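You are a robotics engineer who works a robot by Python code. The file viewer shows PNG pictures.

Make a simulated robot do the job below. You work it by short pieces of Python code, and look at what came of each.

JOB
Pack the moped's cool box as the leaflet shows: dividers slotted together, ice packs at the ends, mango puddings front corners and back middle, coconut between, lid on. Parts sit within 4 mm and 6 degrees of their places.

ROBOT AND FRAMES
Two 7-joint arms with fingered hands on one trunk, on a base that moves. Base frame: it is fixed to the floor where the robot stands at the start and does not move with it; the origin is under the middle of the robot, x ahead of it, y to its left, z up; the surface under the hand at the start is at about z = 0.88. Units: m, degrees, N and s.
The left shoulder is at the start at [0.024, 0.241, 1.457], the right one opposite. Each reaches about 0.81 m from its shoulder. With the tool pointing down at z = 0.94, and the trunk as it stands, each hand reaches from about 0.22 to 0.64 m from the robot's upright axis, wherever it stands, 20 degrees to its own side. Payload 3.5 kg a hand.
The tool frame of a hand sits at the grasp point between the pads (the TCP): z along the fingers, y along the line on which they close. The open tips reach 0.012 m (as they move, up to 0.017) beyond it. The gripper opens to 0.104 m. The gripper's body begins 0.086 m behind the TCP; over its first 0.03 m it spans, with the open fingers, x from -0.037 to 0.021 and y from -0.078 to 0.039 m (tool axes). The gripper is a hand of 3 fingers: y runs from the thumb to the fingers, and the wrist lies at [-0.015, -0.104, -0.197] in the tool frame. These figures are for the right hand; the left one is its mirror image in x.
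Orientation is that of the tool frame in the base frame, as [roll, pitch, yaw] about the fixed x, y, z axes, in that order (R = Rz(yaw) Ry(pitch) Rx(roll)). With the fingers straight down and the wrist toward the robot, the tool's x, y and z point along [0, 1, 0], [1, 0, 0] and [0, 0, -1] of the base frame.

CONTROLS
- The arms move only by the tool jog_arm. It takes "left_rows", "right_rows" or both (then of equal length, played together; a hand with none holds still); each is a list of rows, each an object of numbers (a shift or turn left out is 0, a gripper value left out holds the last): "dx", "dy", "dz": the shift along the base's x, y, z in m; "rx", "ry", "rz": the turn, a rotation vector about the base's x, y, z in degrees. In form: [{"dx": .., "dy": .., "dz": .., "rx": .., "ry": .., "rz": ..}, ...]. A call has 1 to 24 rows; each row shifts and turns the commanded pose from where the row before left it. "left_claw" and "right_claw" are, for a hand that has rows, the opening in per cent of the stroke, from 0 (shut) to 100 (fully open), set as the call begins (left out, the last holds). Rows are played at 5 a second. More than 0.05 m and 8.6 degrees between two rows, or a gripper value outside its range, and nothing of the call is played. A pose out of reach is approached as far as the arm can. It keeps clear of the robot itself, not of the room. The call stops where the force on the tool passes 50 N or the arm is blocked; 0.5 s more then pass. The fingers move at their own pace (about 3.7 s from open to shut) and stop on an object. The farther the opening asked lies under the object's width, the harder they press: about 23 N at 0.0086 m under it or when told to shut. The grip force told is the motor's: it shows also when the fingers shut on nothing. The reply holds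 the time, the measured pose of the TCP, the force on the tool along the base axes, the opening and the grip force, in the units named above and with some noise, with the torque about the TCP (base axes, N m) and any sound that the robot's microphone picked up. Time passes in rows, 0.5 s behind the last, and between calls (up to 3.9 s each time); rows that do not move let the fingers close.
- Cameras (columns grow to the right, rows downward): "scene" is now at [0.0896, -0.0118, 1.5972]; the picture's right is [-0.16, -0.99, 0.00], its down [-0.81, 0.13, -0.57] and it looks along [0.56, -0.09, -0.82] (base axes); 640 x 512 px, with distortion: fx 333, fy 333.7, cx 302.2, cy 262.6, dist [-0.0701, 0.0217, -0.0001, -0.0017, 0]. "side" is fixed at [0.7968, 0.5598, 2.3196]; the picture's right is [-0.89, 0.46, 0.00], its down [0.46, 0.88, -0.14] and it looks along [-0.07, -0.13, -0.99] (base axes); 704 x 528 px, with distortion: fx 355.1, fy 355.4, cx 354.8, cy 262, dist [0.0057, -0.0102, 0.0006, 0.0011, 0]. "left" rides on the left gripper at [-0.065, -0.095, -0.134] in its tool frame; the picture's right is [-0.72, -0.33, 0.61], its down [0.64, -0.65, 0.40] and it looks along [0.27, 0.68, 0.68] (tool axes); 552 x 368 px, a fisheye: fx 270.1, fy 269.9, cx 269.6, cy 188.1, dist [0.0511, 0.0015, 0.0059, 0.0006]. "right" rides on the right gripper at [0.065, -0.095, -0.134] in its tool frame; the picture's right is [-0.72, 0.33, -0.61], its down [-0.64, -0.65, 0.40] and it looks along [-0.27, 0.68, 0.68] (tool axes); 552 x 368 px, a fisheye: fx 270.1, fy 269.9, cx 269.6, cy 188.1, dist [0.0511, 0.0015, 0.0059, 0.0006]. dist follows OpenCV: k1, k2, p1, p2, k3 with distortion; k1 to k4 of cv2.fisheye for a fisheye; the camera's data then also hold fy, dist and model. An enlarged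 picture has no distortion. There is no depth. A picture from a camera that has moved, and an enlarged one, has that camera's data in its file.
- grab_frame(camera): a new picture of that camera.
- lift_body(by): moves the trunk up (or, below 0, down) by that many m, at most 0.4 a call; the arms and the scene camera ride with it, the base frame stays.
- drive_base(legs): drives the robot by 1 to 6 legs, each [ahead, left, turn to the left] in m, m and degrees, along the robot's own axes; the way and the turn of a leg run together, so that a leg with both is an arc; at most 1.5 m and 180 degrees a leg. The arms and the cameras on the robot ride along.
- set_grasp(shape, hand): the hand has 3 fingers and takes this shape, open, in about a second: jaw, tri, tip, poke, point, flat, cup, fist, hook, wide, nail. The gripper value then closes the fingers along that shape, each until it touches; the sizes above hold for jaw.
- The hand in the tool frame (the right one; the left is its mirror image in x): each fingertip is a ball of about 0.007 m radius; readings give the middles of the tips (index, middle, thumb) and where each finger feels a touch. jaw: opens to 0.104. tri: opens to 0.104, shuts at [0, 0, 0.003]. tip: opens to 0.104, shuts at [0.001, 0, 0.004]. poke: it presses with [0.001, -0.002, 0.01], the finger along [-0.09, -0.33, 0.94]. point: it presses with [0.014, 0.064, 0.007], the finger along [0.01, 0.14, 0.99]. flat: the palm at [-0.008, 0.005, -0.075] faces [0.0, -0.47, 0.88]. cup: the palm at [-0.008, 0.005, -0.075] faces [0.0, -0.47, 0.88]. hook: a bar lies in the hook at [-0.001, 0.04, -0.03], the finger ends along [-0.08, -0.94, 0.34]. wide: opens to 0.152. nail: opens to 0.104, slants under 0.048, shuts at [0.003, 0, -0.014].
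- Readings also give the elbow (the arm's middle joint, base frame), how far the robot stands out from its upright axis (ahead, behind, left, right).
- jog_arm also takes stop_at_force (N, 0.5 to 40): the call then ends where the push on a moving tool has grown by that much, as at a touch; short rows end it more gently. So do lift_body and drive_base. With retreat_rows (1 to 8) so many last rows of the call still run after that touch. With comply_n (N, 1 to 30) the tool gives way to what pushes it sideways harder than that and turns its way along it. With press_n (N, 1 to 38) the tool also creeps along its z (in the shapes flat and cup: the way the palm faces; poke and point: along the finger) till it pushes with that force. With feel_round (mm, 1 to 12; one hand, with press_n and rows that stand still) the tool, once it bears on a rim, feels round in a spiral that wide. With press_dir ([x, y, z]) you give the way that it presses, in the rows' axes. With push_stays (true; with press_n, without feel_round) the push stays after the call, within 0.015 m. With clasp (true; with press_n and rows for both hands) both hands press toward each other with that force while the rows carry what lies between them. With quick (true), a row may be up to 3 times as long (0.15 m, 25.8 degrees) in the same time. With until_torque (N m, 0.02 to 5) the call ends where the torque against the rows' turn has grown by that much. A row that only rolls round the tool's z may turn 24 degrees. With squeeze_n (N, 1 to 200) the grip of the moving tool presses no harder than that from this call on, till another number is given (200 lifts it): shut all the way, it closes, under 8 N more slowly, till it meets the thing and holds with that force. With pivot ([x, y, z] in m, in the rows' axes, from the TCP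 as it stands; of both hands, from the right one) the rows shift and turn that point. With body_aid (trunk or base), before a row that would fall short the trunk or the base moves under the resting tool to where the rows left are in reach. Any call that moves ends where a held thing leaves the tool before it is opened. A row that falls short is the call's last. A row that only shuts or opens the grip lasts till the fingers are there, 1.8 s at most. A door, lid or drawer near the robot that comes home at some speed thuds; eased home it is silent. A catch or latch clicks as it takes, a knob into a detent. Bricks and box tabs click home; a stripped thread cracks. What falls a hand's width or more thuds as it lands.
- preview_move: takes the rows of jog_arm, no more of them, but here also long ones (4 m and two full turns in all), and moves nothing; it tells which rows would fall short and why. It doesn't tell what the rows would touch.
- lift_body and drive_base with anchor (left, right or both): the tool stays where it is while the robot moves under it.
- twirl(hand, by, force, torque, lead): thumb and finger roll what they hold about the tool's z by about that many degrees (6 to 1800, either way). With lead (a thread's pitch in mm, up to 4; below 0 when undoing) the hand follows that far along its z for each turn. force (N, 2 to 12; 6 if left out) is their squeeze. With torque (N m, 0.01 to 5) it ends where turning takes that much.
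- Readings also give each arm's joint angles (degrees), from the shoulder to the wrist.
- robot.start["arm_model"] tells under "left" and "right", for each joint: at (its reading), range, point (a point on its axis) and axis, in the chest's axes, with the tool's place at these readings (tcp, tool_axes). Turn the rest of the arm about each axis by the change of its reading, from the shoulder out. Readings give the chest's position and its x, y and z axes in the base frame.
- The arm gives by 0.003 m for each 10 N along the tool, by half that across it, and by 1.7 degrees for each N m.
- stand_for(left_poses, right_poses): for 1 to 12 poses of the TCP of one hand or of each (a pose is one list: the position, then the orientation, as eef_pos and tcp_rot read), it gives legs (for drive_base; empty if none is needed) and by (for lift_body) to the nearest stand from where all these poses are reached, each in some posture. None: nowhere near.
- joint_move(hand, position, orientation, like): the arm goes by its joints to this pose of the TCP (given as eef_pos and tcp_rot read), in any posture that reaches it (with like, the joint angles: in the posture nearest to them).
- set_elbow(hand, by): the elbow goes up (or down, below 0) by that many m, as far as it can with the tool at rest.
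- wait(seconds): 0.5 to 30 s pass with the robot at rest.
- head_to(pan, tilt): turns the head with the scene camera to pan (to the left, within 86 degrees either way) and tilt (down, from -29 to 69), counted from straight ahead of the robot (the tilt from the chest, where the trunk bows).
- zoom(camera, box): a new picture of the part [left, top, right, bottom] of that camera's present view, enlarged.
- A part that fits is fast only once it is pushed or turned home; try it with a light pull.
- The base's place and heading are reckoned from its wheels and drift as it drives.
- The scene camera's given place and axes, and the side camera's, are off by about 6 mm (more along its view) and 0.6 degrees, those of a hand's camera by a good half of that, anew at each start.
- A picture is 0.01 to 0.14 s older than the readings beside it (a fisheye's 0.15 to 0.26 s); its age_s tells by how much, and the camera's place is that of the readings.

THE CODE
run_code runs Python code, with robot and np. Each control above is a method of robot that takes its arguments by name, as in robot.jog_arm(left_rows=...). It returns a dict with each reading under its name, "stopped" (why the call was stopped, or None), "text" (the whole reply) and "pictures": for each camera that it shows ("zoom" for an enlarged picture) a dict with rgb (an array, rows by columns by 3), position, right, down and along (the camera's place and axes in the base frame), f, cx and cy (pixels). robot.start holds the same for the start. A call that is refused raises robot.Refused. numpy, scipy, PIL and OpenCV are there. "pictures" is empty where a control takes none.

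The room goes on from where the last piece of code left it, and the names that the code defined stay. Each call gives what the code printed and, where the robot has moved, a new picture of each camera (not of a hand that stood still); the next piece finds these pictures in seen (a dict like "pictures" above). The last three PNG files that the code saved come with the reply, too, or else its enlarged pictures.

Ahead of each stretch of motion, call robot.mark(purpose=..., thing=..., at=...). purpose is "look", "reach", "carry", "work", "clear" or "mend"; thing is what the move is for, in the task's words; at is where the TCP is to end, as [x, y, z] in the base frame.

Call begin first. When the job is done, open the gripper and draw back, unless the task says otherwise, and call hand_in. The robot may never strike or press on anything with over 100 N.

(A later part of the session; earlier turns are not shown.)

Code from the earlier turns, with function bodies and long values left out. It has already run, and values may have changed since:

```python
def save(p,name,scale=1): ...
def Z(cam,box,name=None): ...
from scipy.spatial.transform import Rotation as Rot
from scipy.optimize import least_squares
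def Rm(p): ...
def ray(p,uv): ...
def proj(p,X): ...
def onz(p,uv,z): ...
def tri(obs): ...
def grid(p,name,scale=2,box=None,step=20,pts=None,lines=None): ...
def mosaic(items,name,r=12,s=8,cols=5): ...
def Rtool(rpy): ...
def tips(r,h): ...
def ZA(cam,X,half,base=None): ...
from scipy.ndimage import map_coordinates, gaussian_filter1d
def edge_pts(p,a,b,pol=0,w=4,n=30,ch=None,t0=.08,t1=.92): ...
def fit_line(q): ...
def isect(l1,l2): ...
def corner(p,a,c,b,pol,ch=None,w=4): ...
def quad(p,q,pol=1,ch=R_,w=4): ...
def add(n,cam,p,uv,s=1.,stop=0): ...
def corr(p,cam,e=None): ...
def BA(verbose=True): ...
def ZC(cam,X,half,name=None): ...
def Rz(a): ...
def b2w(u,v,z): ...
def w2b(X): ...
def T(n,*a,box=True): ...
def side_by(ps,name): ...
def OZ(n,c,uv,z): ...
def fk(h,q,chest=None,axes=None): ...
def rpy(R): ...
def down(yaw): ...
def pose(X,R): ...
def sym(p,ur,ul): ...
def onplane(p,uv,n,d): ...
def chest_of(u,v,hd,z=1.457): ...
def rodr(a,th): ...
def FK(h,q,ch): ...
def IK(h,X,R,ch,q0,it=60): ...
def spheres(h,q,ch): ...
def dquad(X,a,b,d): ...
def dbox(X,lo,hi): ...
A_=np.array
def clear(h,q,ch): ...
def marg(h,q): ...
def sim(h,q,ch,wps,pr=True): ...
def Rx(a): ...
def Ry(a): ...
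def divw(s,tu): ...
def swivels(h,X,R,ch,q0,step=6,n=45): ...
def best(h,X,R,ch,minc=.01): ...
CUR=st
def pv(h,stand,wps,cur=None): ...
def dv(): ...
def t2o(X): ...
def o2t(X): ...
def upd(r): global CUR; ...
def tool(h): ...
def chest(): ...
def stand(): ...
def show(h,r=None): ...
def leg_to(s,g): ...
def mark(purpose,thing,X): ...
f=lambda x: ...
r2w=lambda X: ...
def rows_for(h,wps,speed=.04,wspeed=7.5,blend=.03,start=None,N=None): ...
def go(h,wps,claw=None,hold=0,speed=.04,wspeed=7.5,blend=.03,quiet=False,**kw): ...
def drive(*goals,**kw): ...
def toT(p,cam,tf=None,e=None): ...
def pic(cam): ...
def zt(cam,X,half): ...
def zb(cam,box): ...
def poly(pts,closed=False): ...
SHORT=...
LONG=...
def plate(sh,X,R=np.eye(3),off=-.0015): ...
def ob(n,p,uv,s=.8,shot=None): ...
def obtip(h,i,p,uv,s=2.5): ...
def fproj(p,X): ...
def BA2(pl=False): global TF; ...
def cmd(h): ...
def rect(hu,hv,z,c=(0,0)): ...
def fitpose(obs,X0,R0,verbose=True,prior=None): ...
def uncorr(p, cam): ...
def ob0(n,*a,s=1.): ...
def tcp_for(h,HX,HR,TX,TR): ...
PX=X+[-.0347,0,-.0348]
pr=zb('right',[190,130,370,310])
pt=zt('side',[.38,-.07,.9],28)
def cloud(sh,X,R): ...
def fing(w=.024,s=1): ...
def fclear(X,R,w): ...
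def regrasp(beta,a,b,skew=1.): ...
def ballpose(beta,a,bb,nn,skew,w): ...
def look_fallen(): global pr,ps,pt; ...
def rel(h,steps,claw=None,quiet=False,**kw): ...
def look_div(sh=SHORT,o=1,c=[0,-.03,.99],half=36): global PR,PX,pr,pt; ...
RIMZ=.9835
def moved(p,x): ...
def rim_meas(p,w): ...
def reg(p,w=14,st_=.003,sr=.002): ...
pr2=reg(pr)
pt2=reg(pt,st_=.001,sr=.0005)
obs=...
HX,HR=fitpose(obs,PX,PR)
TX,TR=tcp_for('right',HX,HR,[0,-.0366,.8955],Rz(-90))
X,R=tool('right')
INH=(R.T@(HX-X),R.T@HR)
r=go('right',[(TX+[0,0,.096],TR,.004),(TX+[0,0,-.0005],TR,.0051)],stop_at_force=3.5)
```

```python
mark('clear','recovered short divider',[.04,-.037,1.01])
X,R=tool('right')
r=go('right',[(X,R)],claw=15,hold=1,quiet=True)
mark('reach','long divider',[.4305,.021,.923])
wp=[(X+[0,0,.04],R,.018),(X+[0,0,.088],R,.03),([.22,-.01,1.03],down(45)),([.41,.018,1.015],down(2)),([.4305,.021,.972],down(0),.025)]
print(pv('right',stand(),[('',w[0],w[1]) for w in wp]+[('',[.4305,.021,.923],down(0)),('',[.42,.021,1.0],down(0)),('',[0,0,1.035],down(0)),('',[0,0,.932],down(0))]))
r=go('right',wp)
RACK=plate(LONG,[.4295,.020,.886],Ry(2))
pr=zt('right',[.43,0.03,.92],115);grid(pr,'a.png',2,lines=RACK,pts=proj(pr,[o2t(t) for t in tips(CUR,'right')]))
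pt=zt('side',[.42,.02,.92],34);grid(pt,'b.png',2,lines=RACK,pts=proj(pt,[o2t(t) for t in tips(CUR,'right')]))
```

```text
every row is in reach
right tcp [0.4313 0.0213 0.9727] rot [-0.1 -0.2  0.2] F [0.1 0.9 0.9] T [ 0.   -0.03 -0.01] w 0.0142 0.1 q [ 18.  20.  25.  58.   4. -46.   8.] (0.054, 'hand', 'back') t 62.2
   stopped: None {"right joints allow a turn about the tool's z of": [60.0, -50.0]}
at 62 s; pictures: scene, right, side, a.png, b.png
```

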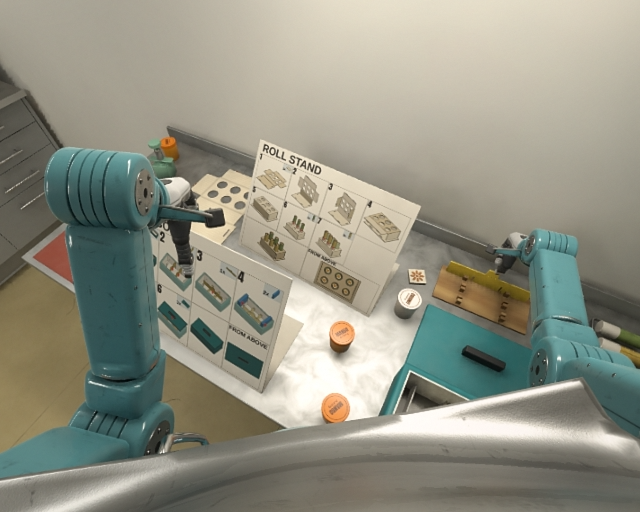

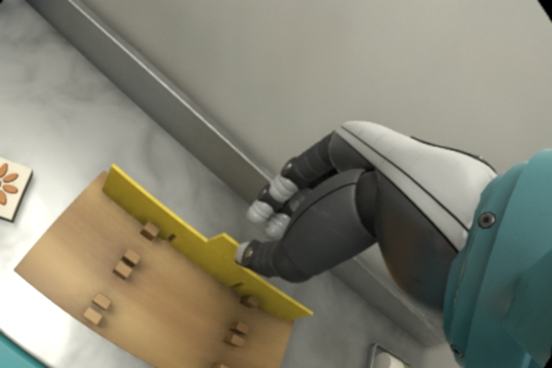

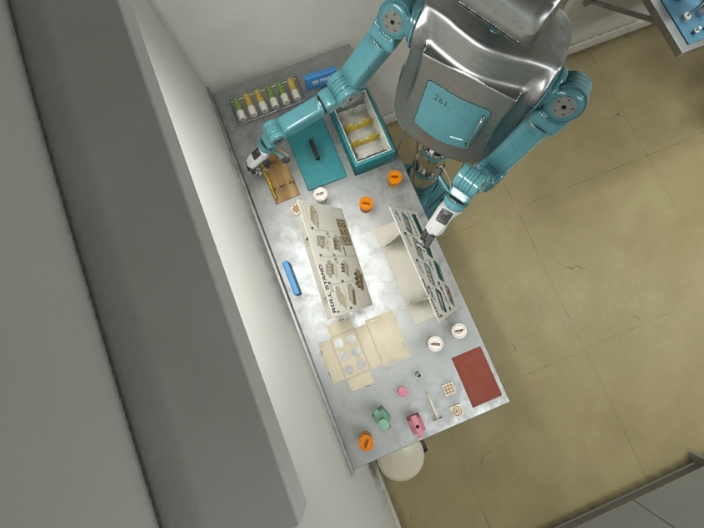

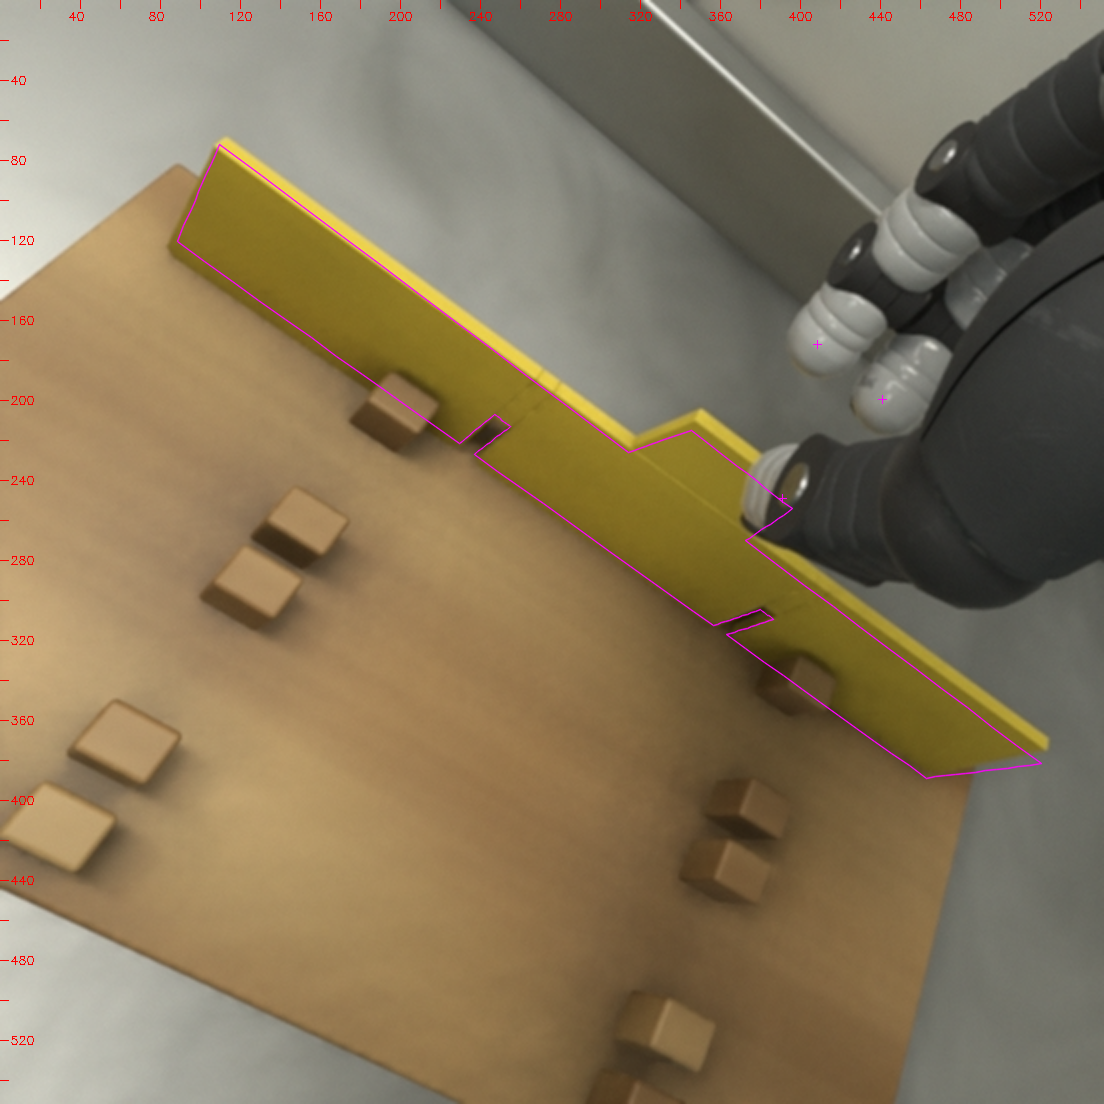

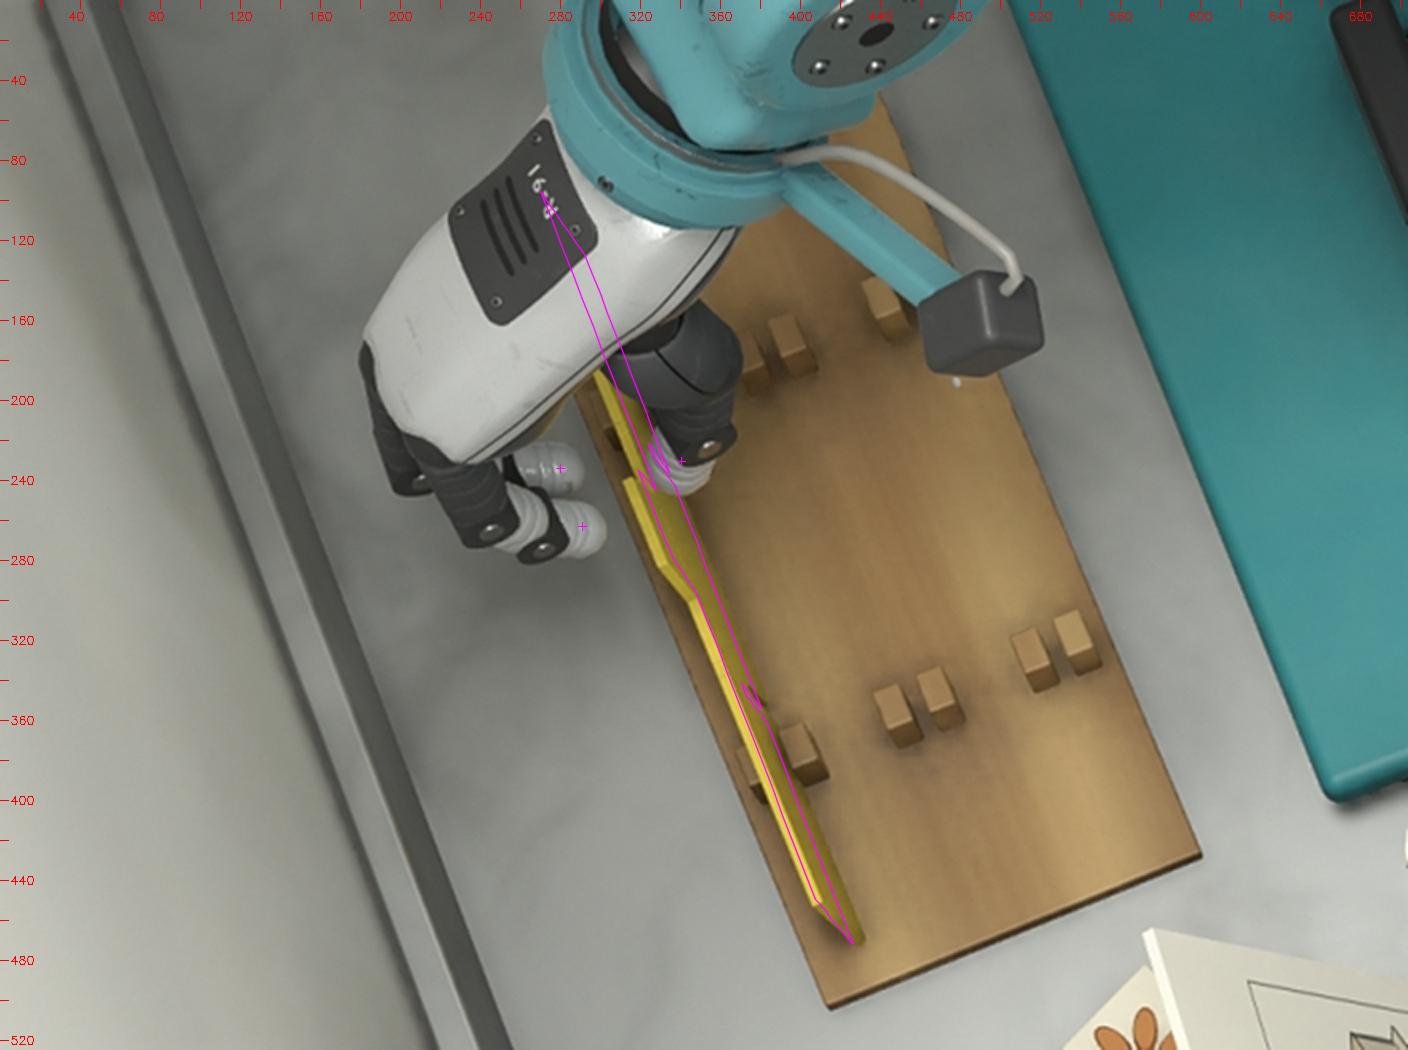

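```python
r=go('right',[([.4318,.0215,.953],down(0),.012),([.431,.0215,.9225],down(0),.01)])
def held(h,n=3,f=3): 
    t=LAST.get(h+'_touch');return t is not None and sum(x is not None for x in t)>=n and CUR[h+'_finger_force']>f
def upd(r):
    global CUR,LAST
    LAST=r;CUR={**CUR,**{k:v for k,v in r.items() if k!='pictures'}};return r
r=go('right',[tool('right')],claw=0,hold=3,squeeze_n=7)
if held('right'):
    mark('carry','long divider',[0,0,.932])
    X,R=tool('right');INH=(R.T@(A_([.430,.0205,.886])-X),R.T@np.eye(3))
    r=go('right',[(X+[0,0,.022],R,.008),(X+[-.004,0,.05],R,.02)])
    if held('right'):
        r=go('right',[([.33,.015,1.02],R),([.15,.005,1.036],R),([.001,.001,1.03],R)],speed=.032)
look_div(LONG,-1,[0,0,.98],42)
```

```text
right tcp [0.4305 0.0203 0.9203] rot [ 0.  -0.1 -0.4] F [-0.5  0.7  0. ] T [ 0.02 -0.01  0.  ] w 0.0142 0.1 q [ 24.  21.  24.  39.   3. -32.   8.] (0.056, 'hand', 'back') t 63.8
   stopped: None {"right joints allow a turn about the tool's z of": [40.0, -20.0]}
right tcp [0.4301 0.0202 0.9201] rot [-0.  -0.1 -0.2] F [-0.2 -0.5 -0.1] T [-0.01  0.02  0.02] w 0.0009 7.0 q [ 24.  21.  24.  39.   3. -32.   8.] (0.055, 'hand', 'back') t 65.3
   stopped: None {'left_mean force': [-0.07, 0.19, 0.11], 'right_mean force': [-0.26, 0.02, 0.32], 'right_touch': [[0.0057, 0.0001, 0.0029], [-0.0111, 0.0015, 0.0038], [0.0005, -0.0033, 0.0031]], "right joints allow a turn about the tool's z of": [40.0, -20.0]}
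right tcp [0.4277 0.0186 0.9712] rot [ 0.  -0.1 -0.3] F [-0.3  0.9 -0.2] T [-0.01  0.03 -0.04] w 0.0001 6.9 q [ 17.  20.  25.  60.   4. -47.  10.] (0.059, 'hand', 'back') t 67.1
   stopped: None {'right_touch': [[0.0068, 0.0007, 0.0032], [-0.0112, -0.0004, 0.0046], [-0.0011, -0.003, 0.0029]], "right joints allow a turn about the tool's z of": [60.0, -50.0]}
right tcp [-0.0012  0.0035  1.0309] rot [ 0.3  0.4 -0.4] F [ 0.7 -0.3 -0.6] T [0.01 0.   0.02] w 0.0001 6.9 q [-66.  13.  -3. 139. -34. -52.  68.] (0.096, 'hand', 'box') t 70.8
   stopped: None {'right_touch': [[0.0062, 0.0015, 0.0039], [-0.0106, -0.0001, 0.0036], [-0.0003, -0.0018, 0.0028]], "right joints allow a turn about the tool's z of": [40.0, -110.0]}
pred [-0.0016  0.0039  0.9968] [ 0.3016  0.499  -0.1974]
at 71 s; pictures: scene, right, side, a.png, b.png
```

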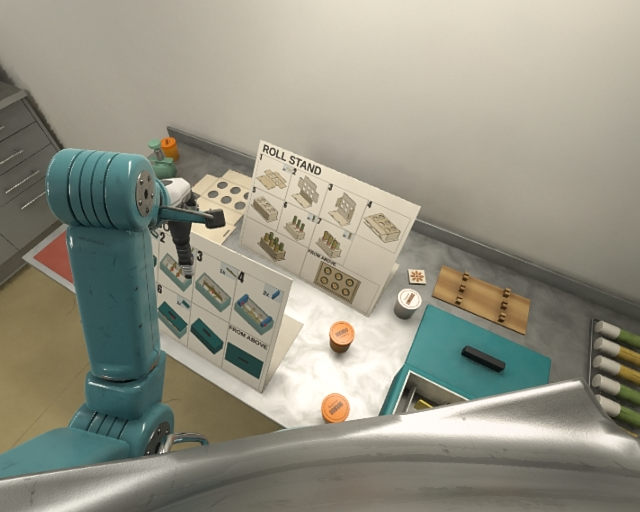

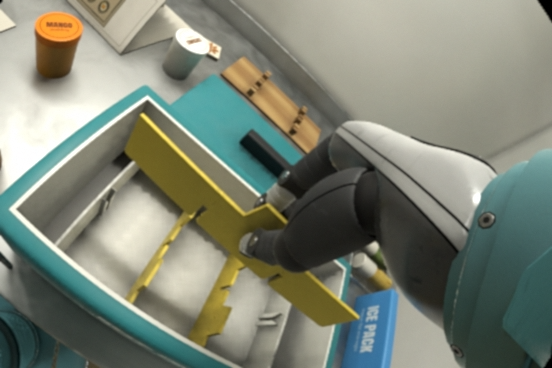

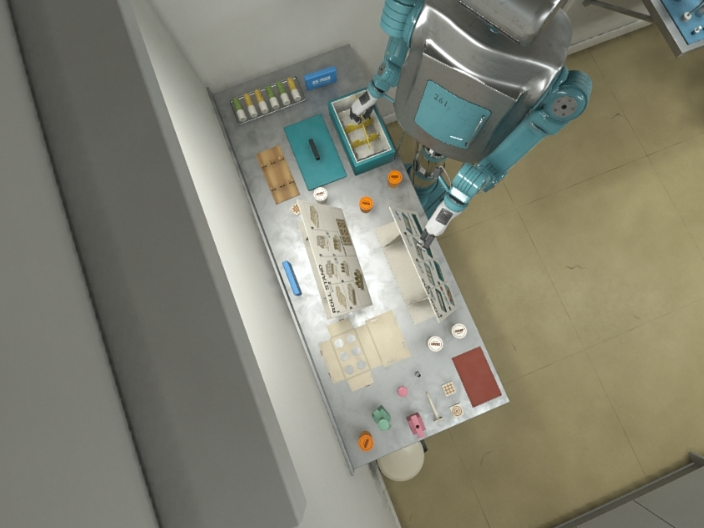

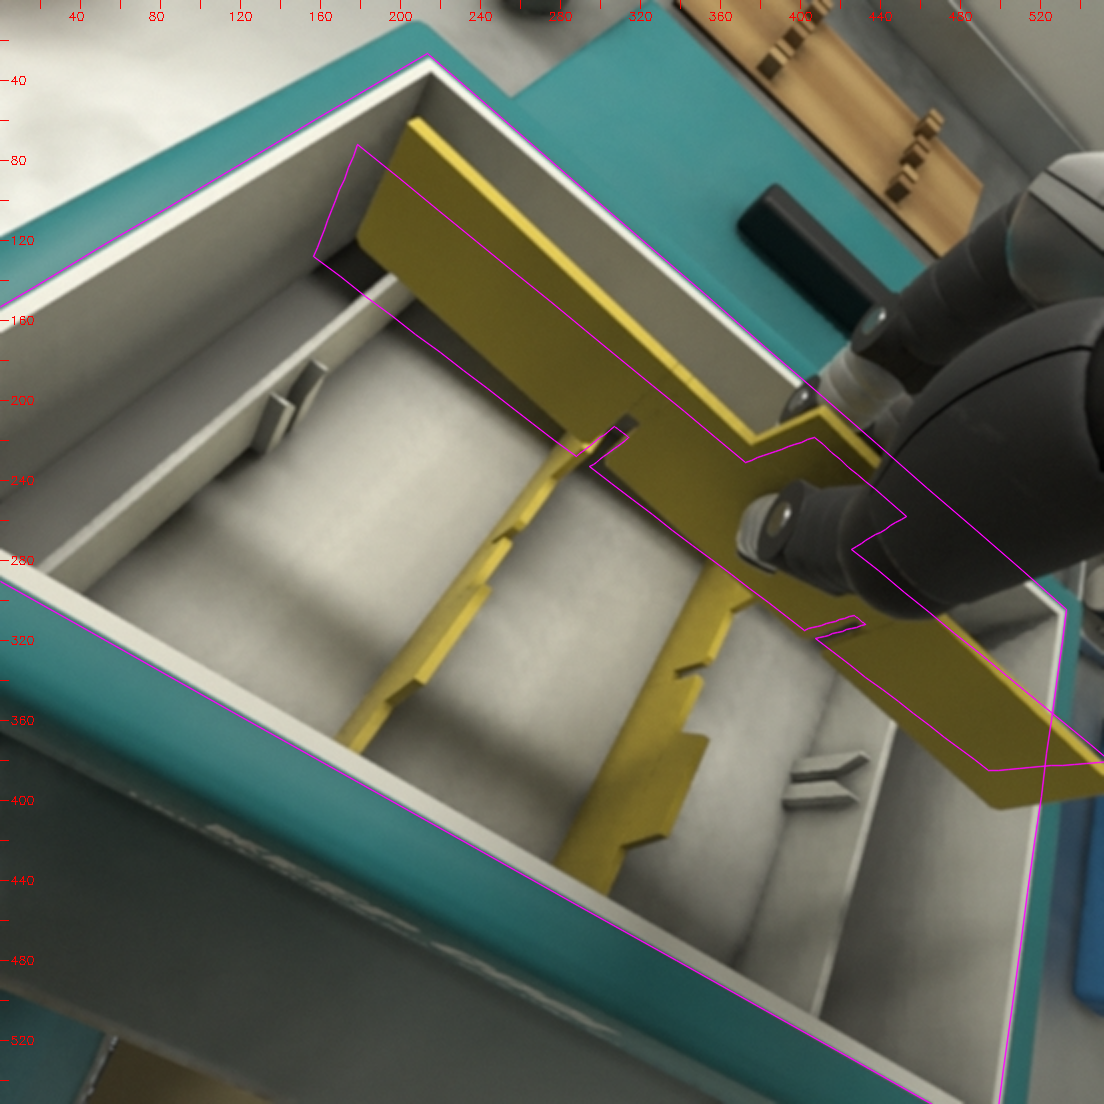

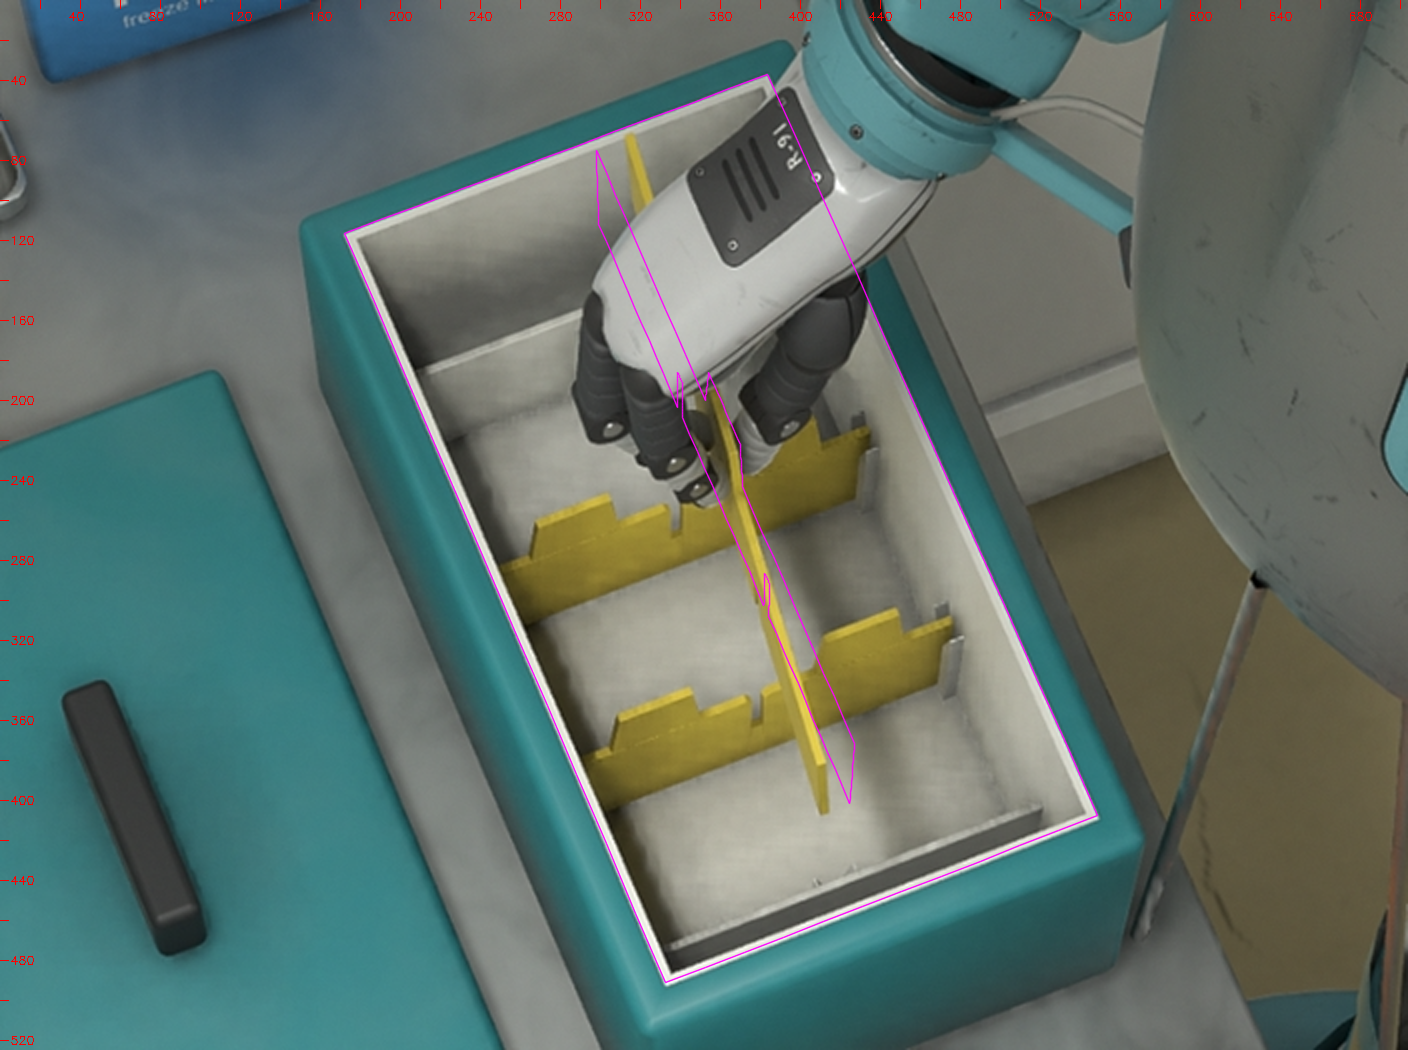

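```python
pr2=reg(pr);pt2=reg(pt,st_=.001,sr=.0005)
obs=[(pr2,(-.0015,.1068,.04),(203.5,61.5)),(pr2,(-.0015,.1068,.002),(178,119)),(pr2,(-.0015,.0155,.04),(375.5,222.5)),(pr2,(-.0015,.0128,.06),(409.5,208.5)),(pr2,(-.0015,-.1048,0),(498,404.5)),(pr2,(-.0015,.0386,.02),(313,206.5)),(pr2,(-.0015,-.0386,.02),(434,313)),
(pt2,(0,.1068,.04),(410,382)),(pt2,(0,-.1068,.04),(315,67.5)),(pt2,(0,.1068,.002),(412.5,406))]
HX,HR=fitpose(obs,PX,PR);print(Rot.from_matrix(HR).as_euler('xyz',degrees=True))
print('slot L bottom',tri([(pr2,(250,271)),(pt2,(379,361))]),'slot R bottom',tri([(pr2,(338,337)),(pt2,(338.5,266.5))]))
print('tabs',tri([(pr2,(209.5,341)),(pt2,(448,305.5))]),tri([(pr2,(333,417)),(pt2,(408,210))]))
for uv in[(372,349.5),(382,345),(332,254)]:print(onz(pt2,uv,.9355))
TX,TR=tcp_for('right',HX,HR,[0,0,.8955],np.eye(3));print(TX,tool('right')[0])
X,R=tool('right');INH=(R.T@(HX-X),R.T@HR)
print(pv('right',stand(),[('',TX+[0,0,.085],TR),('',TX+[0,0,.05],TR),('',TX,TR)]))
```

```text
reg right 115 shift mm [-2.1 -0.  -0.5] rot [ 0.14 -0.47  0.12] rms px 0.22
reg side 148 shift mm [-0.4 -1.6 -1.9] rot [0.01 0.01 0.  ] rms px 0.22
pose [-0.0026  0.0032  0.9977] res [-0.7  0.4 -0.1 -0.2  0.3  0.3 -0.  -1.9 -1.8 -0.4 -0.3 -0.3  0.4  3.4  0.1 -0.4 -0.7 -1.9 -1.2  0.3]
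[-2.1549  4.0655 -6.214 ]
slot L bottom (array([0.0005, 0.0371, 0.9194]), [1.7, 1.7]) slot R bottom (array([-0.0008, -0.0354,  0.9181]), [0.5, 0.5])
tabs (array([-0.0495,  0.0356,  0.9536]), [0.1, 0.1]) (array([-0.0502, -0.036 ,  0.9563]), [0.9, 0.9])
[0.0045 0.0368 0.9355]
[-0.0029  0.0364  0.9355]
[ 0.0035 -0.0359  0.9355]
[-0.001  -0.0008  0.9287] [-0.0012  0.0035  1.0309]
every row is in reach
at 71 s; pictures: scene, side
```

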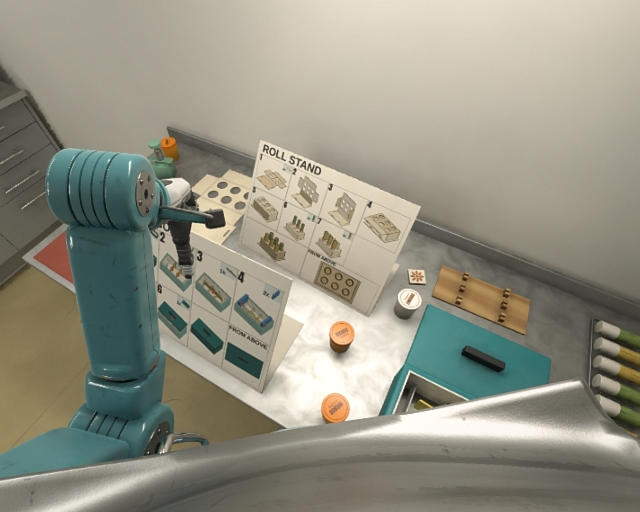

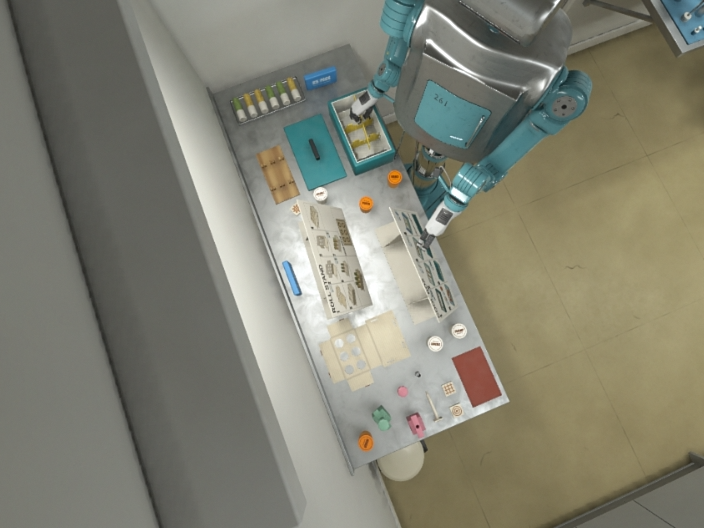

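```python
r=go('right',[(TX+[0,0,.075],TR,.01),(TX+[0,0,.05],TR,.01)],wspeed=3)
look_div(LONG,-1,[0,0,.96],42)
```

```text
right tcp [ 0.0003 -0.0004  0.9799] rot [ 2.  -4.   5.9] F [-0.5  0.4 -0.1] T [-0.03 -0.01 -0.01] w 0.0001 6.9 q [-63.  17.  -6. 124. -47. -40.  84.] (0.04, 'hand', 'box') t 72.6
   stopped: None {'right_touch': [[0.006, 0.0004, 0.0031], [-0.011, 0.0008, 0.0037], [-0.0006, -0.0019, 0.0031]], "right joints allow a turn about the tool's z of": [50.0, -320.0]}
pred [0.0014 0.0004 0.9467] [-0.0163 -0.1386  0.171 ]
at 73 s; pictures: scene, right, side, a.png, b.png
```

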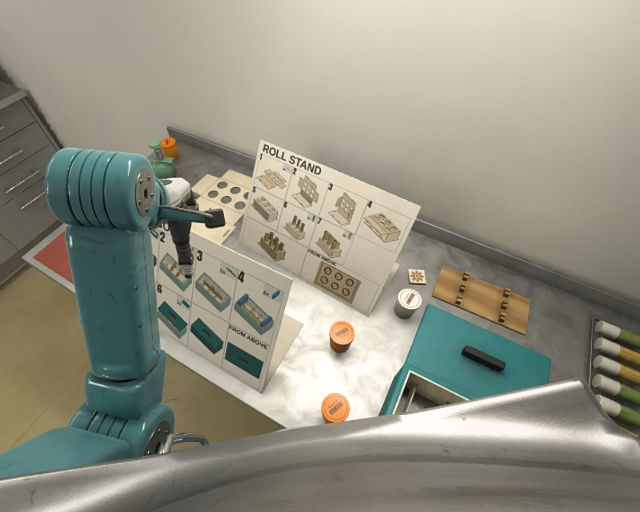

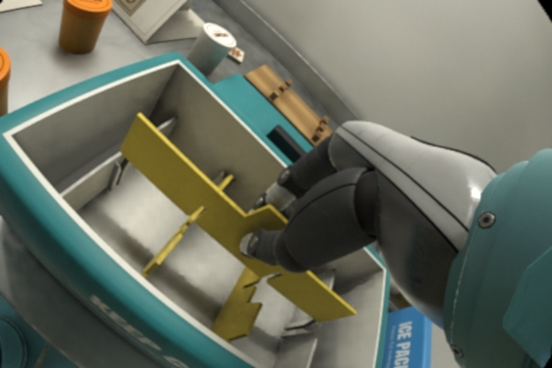

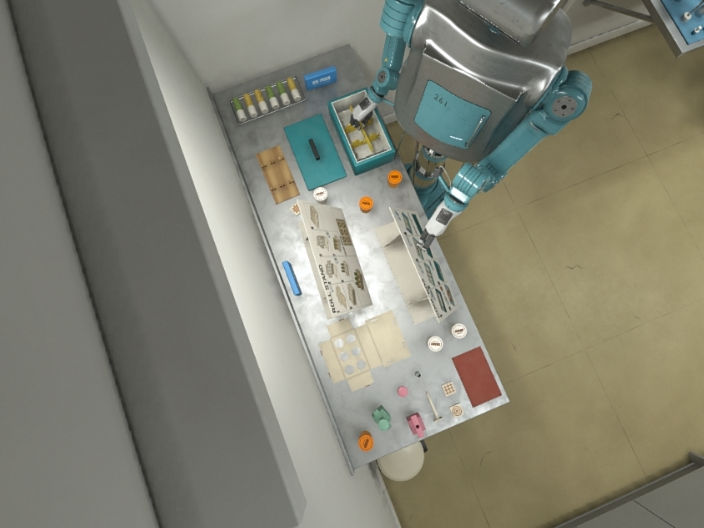

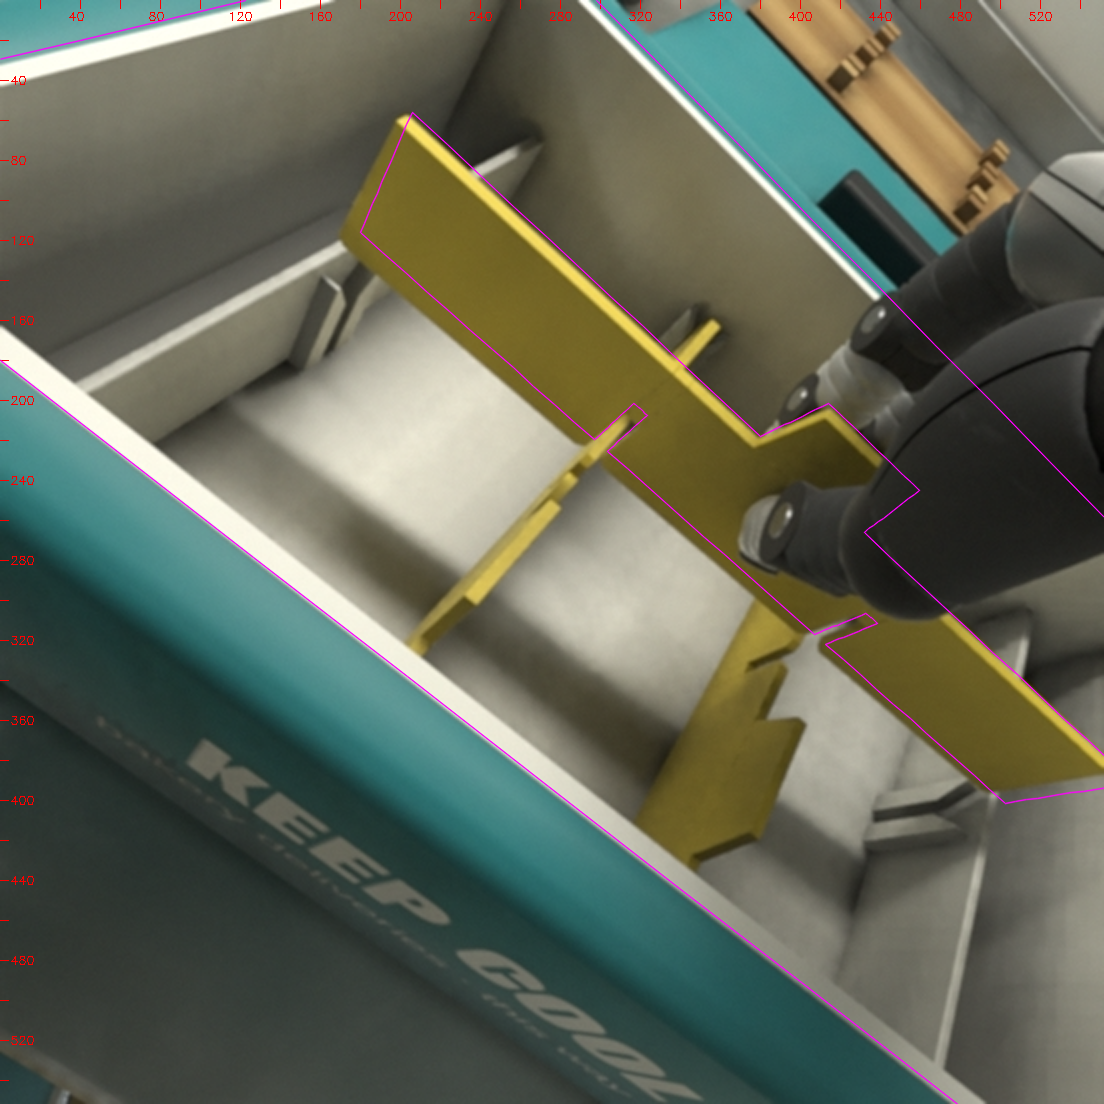

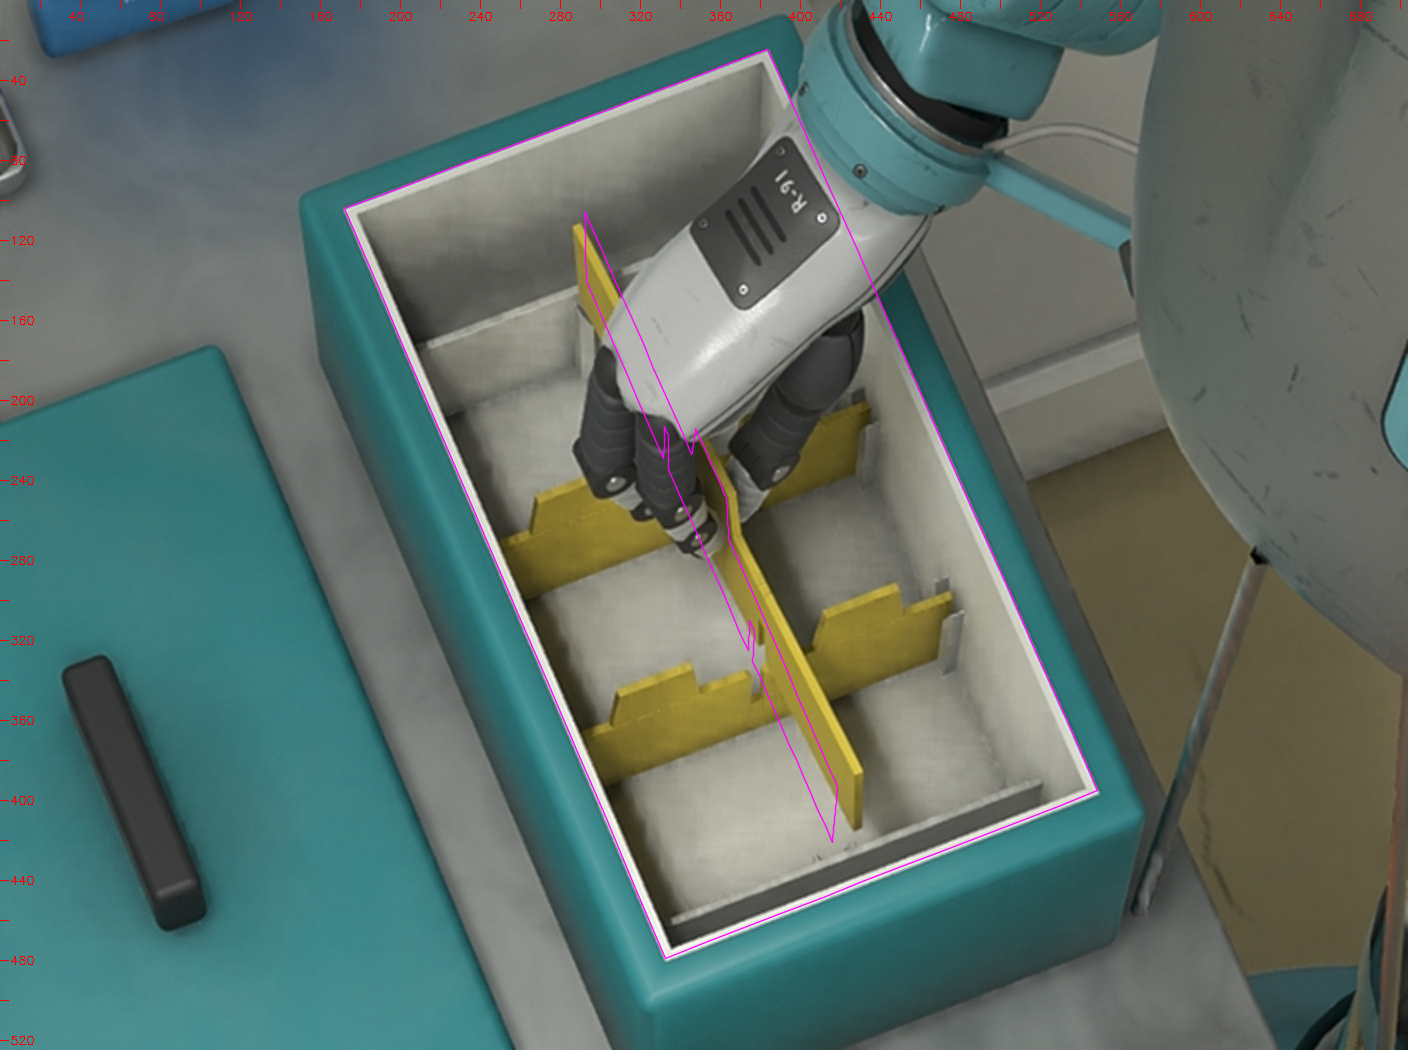

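```python
pr2=reg(pr);pt2=reg(pt,st_=.001,sr=.0005)
obs=[(pr2,(-.0015,.1068,.04),(197.5,60.5)),(pr2,(-.0015,.1068,.002),(170,118)),(pr2,(-.0015,.0155,.04),(377,223)),(pr2,(-.0015,.0128,.06),(413,208.5)),(pr2,(-.0015,-.1048,0),(496,396.5)),(pr2,(-.0015,.0386,.02),(312,207.5)),(pr2,(-.0015,-.0386,.02),(433,313.5)),
(pt2,(0,.1068,.04),(428.5,385.5)),(pt2,(0,-.1068,.04),(289,113)),(pt2,(0,.1068,.002),(428.5,413.5))]
HX,HR=fitpose(obs,PX,PR);print(Rot.from_matrix(HR).as_euler('xyz',degrees=True))
TX,TR=tcp_for('right',HX,HR,[0,0,.8955],np.eye(3));print(TX,tool('right')[0])
X,R=tool('right');INH=(R.T@(HX-X),R.T@HR)
```

```text
reg right 50 shift mm [-0.7 -0.6  1.7] rot [-0.02 -0.01  0.1 ] rms px 0.01
reg side 153 shift mm [-0.5 -1.6 -2.1] rot [0.01 0.01 0.01] rms px 0.19
pose [-0.0012  0.0003  0.9459] res [ 0.5  0.2 -0.6  0.3  0.3  0.5 -0.4 -0.7 -4.  -0.8 -0.  -0.5  0.7  0.1  0.4  0.2  0.3 -4.2 -0.4 -0.1]
[1.7726 1.3505 2.6408]
[0.0007 0.0003 0.9295] [ 0.0003 -0.0004  0.9799]
at 73 s; pictures: none, as the robot has not moved
```

```python
X,R=tool('right');TR=Rot.from_euler('xyz',[-1.5,-1.0,-2.5],degrees=True).as_matrix()@R
mark('work','long divider',[0,0,.929])
r=go('right',[([.0007,.0001,.975],TR,.003),([.0007,.0001,.9285],TR,.004)],wspeed=1.5,stop_at_force=3.5)
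look_div(LONG,-1,[0,0,.95],42)
```

```text
right tcp [ 0.001  -0.0013  0.9544] rot [ 0.2 -5.   3.7] F [-0.4 -0.1 -0.5] T [ 0.02 -0.01 -0.06] w 0.0001 7.0 q [-60.  13.  -7. 118. -51. -39.  85.] (0.015, 'hand', 'box') t 74.9
   stopped: stopped in row 9 (right hand): the force on the tool changed by as much as was asked; the commanded pose now lies on the row's line, as far along as the tool got {'right_touch': [[0.0059, 0.0017, 0.0023], [-0.0103, 0.0006, 0.0045], [-0.0009, -0.0021, 0.0027]], "right joints allow a turn about the tool's z of": [40.0, -100.0], 'stopped in row 9 (right hand)': "the force on the tool changed by as much as was asked; the commanded pose now lies on the row's line, as far along as the tool got"}
pred [ 0.0002 -0.0015  0.9204] [0.0349 0.2456 0.2974]
at 75 s; pictures: scene, right, side, a.png, b.png
```

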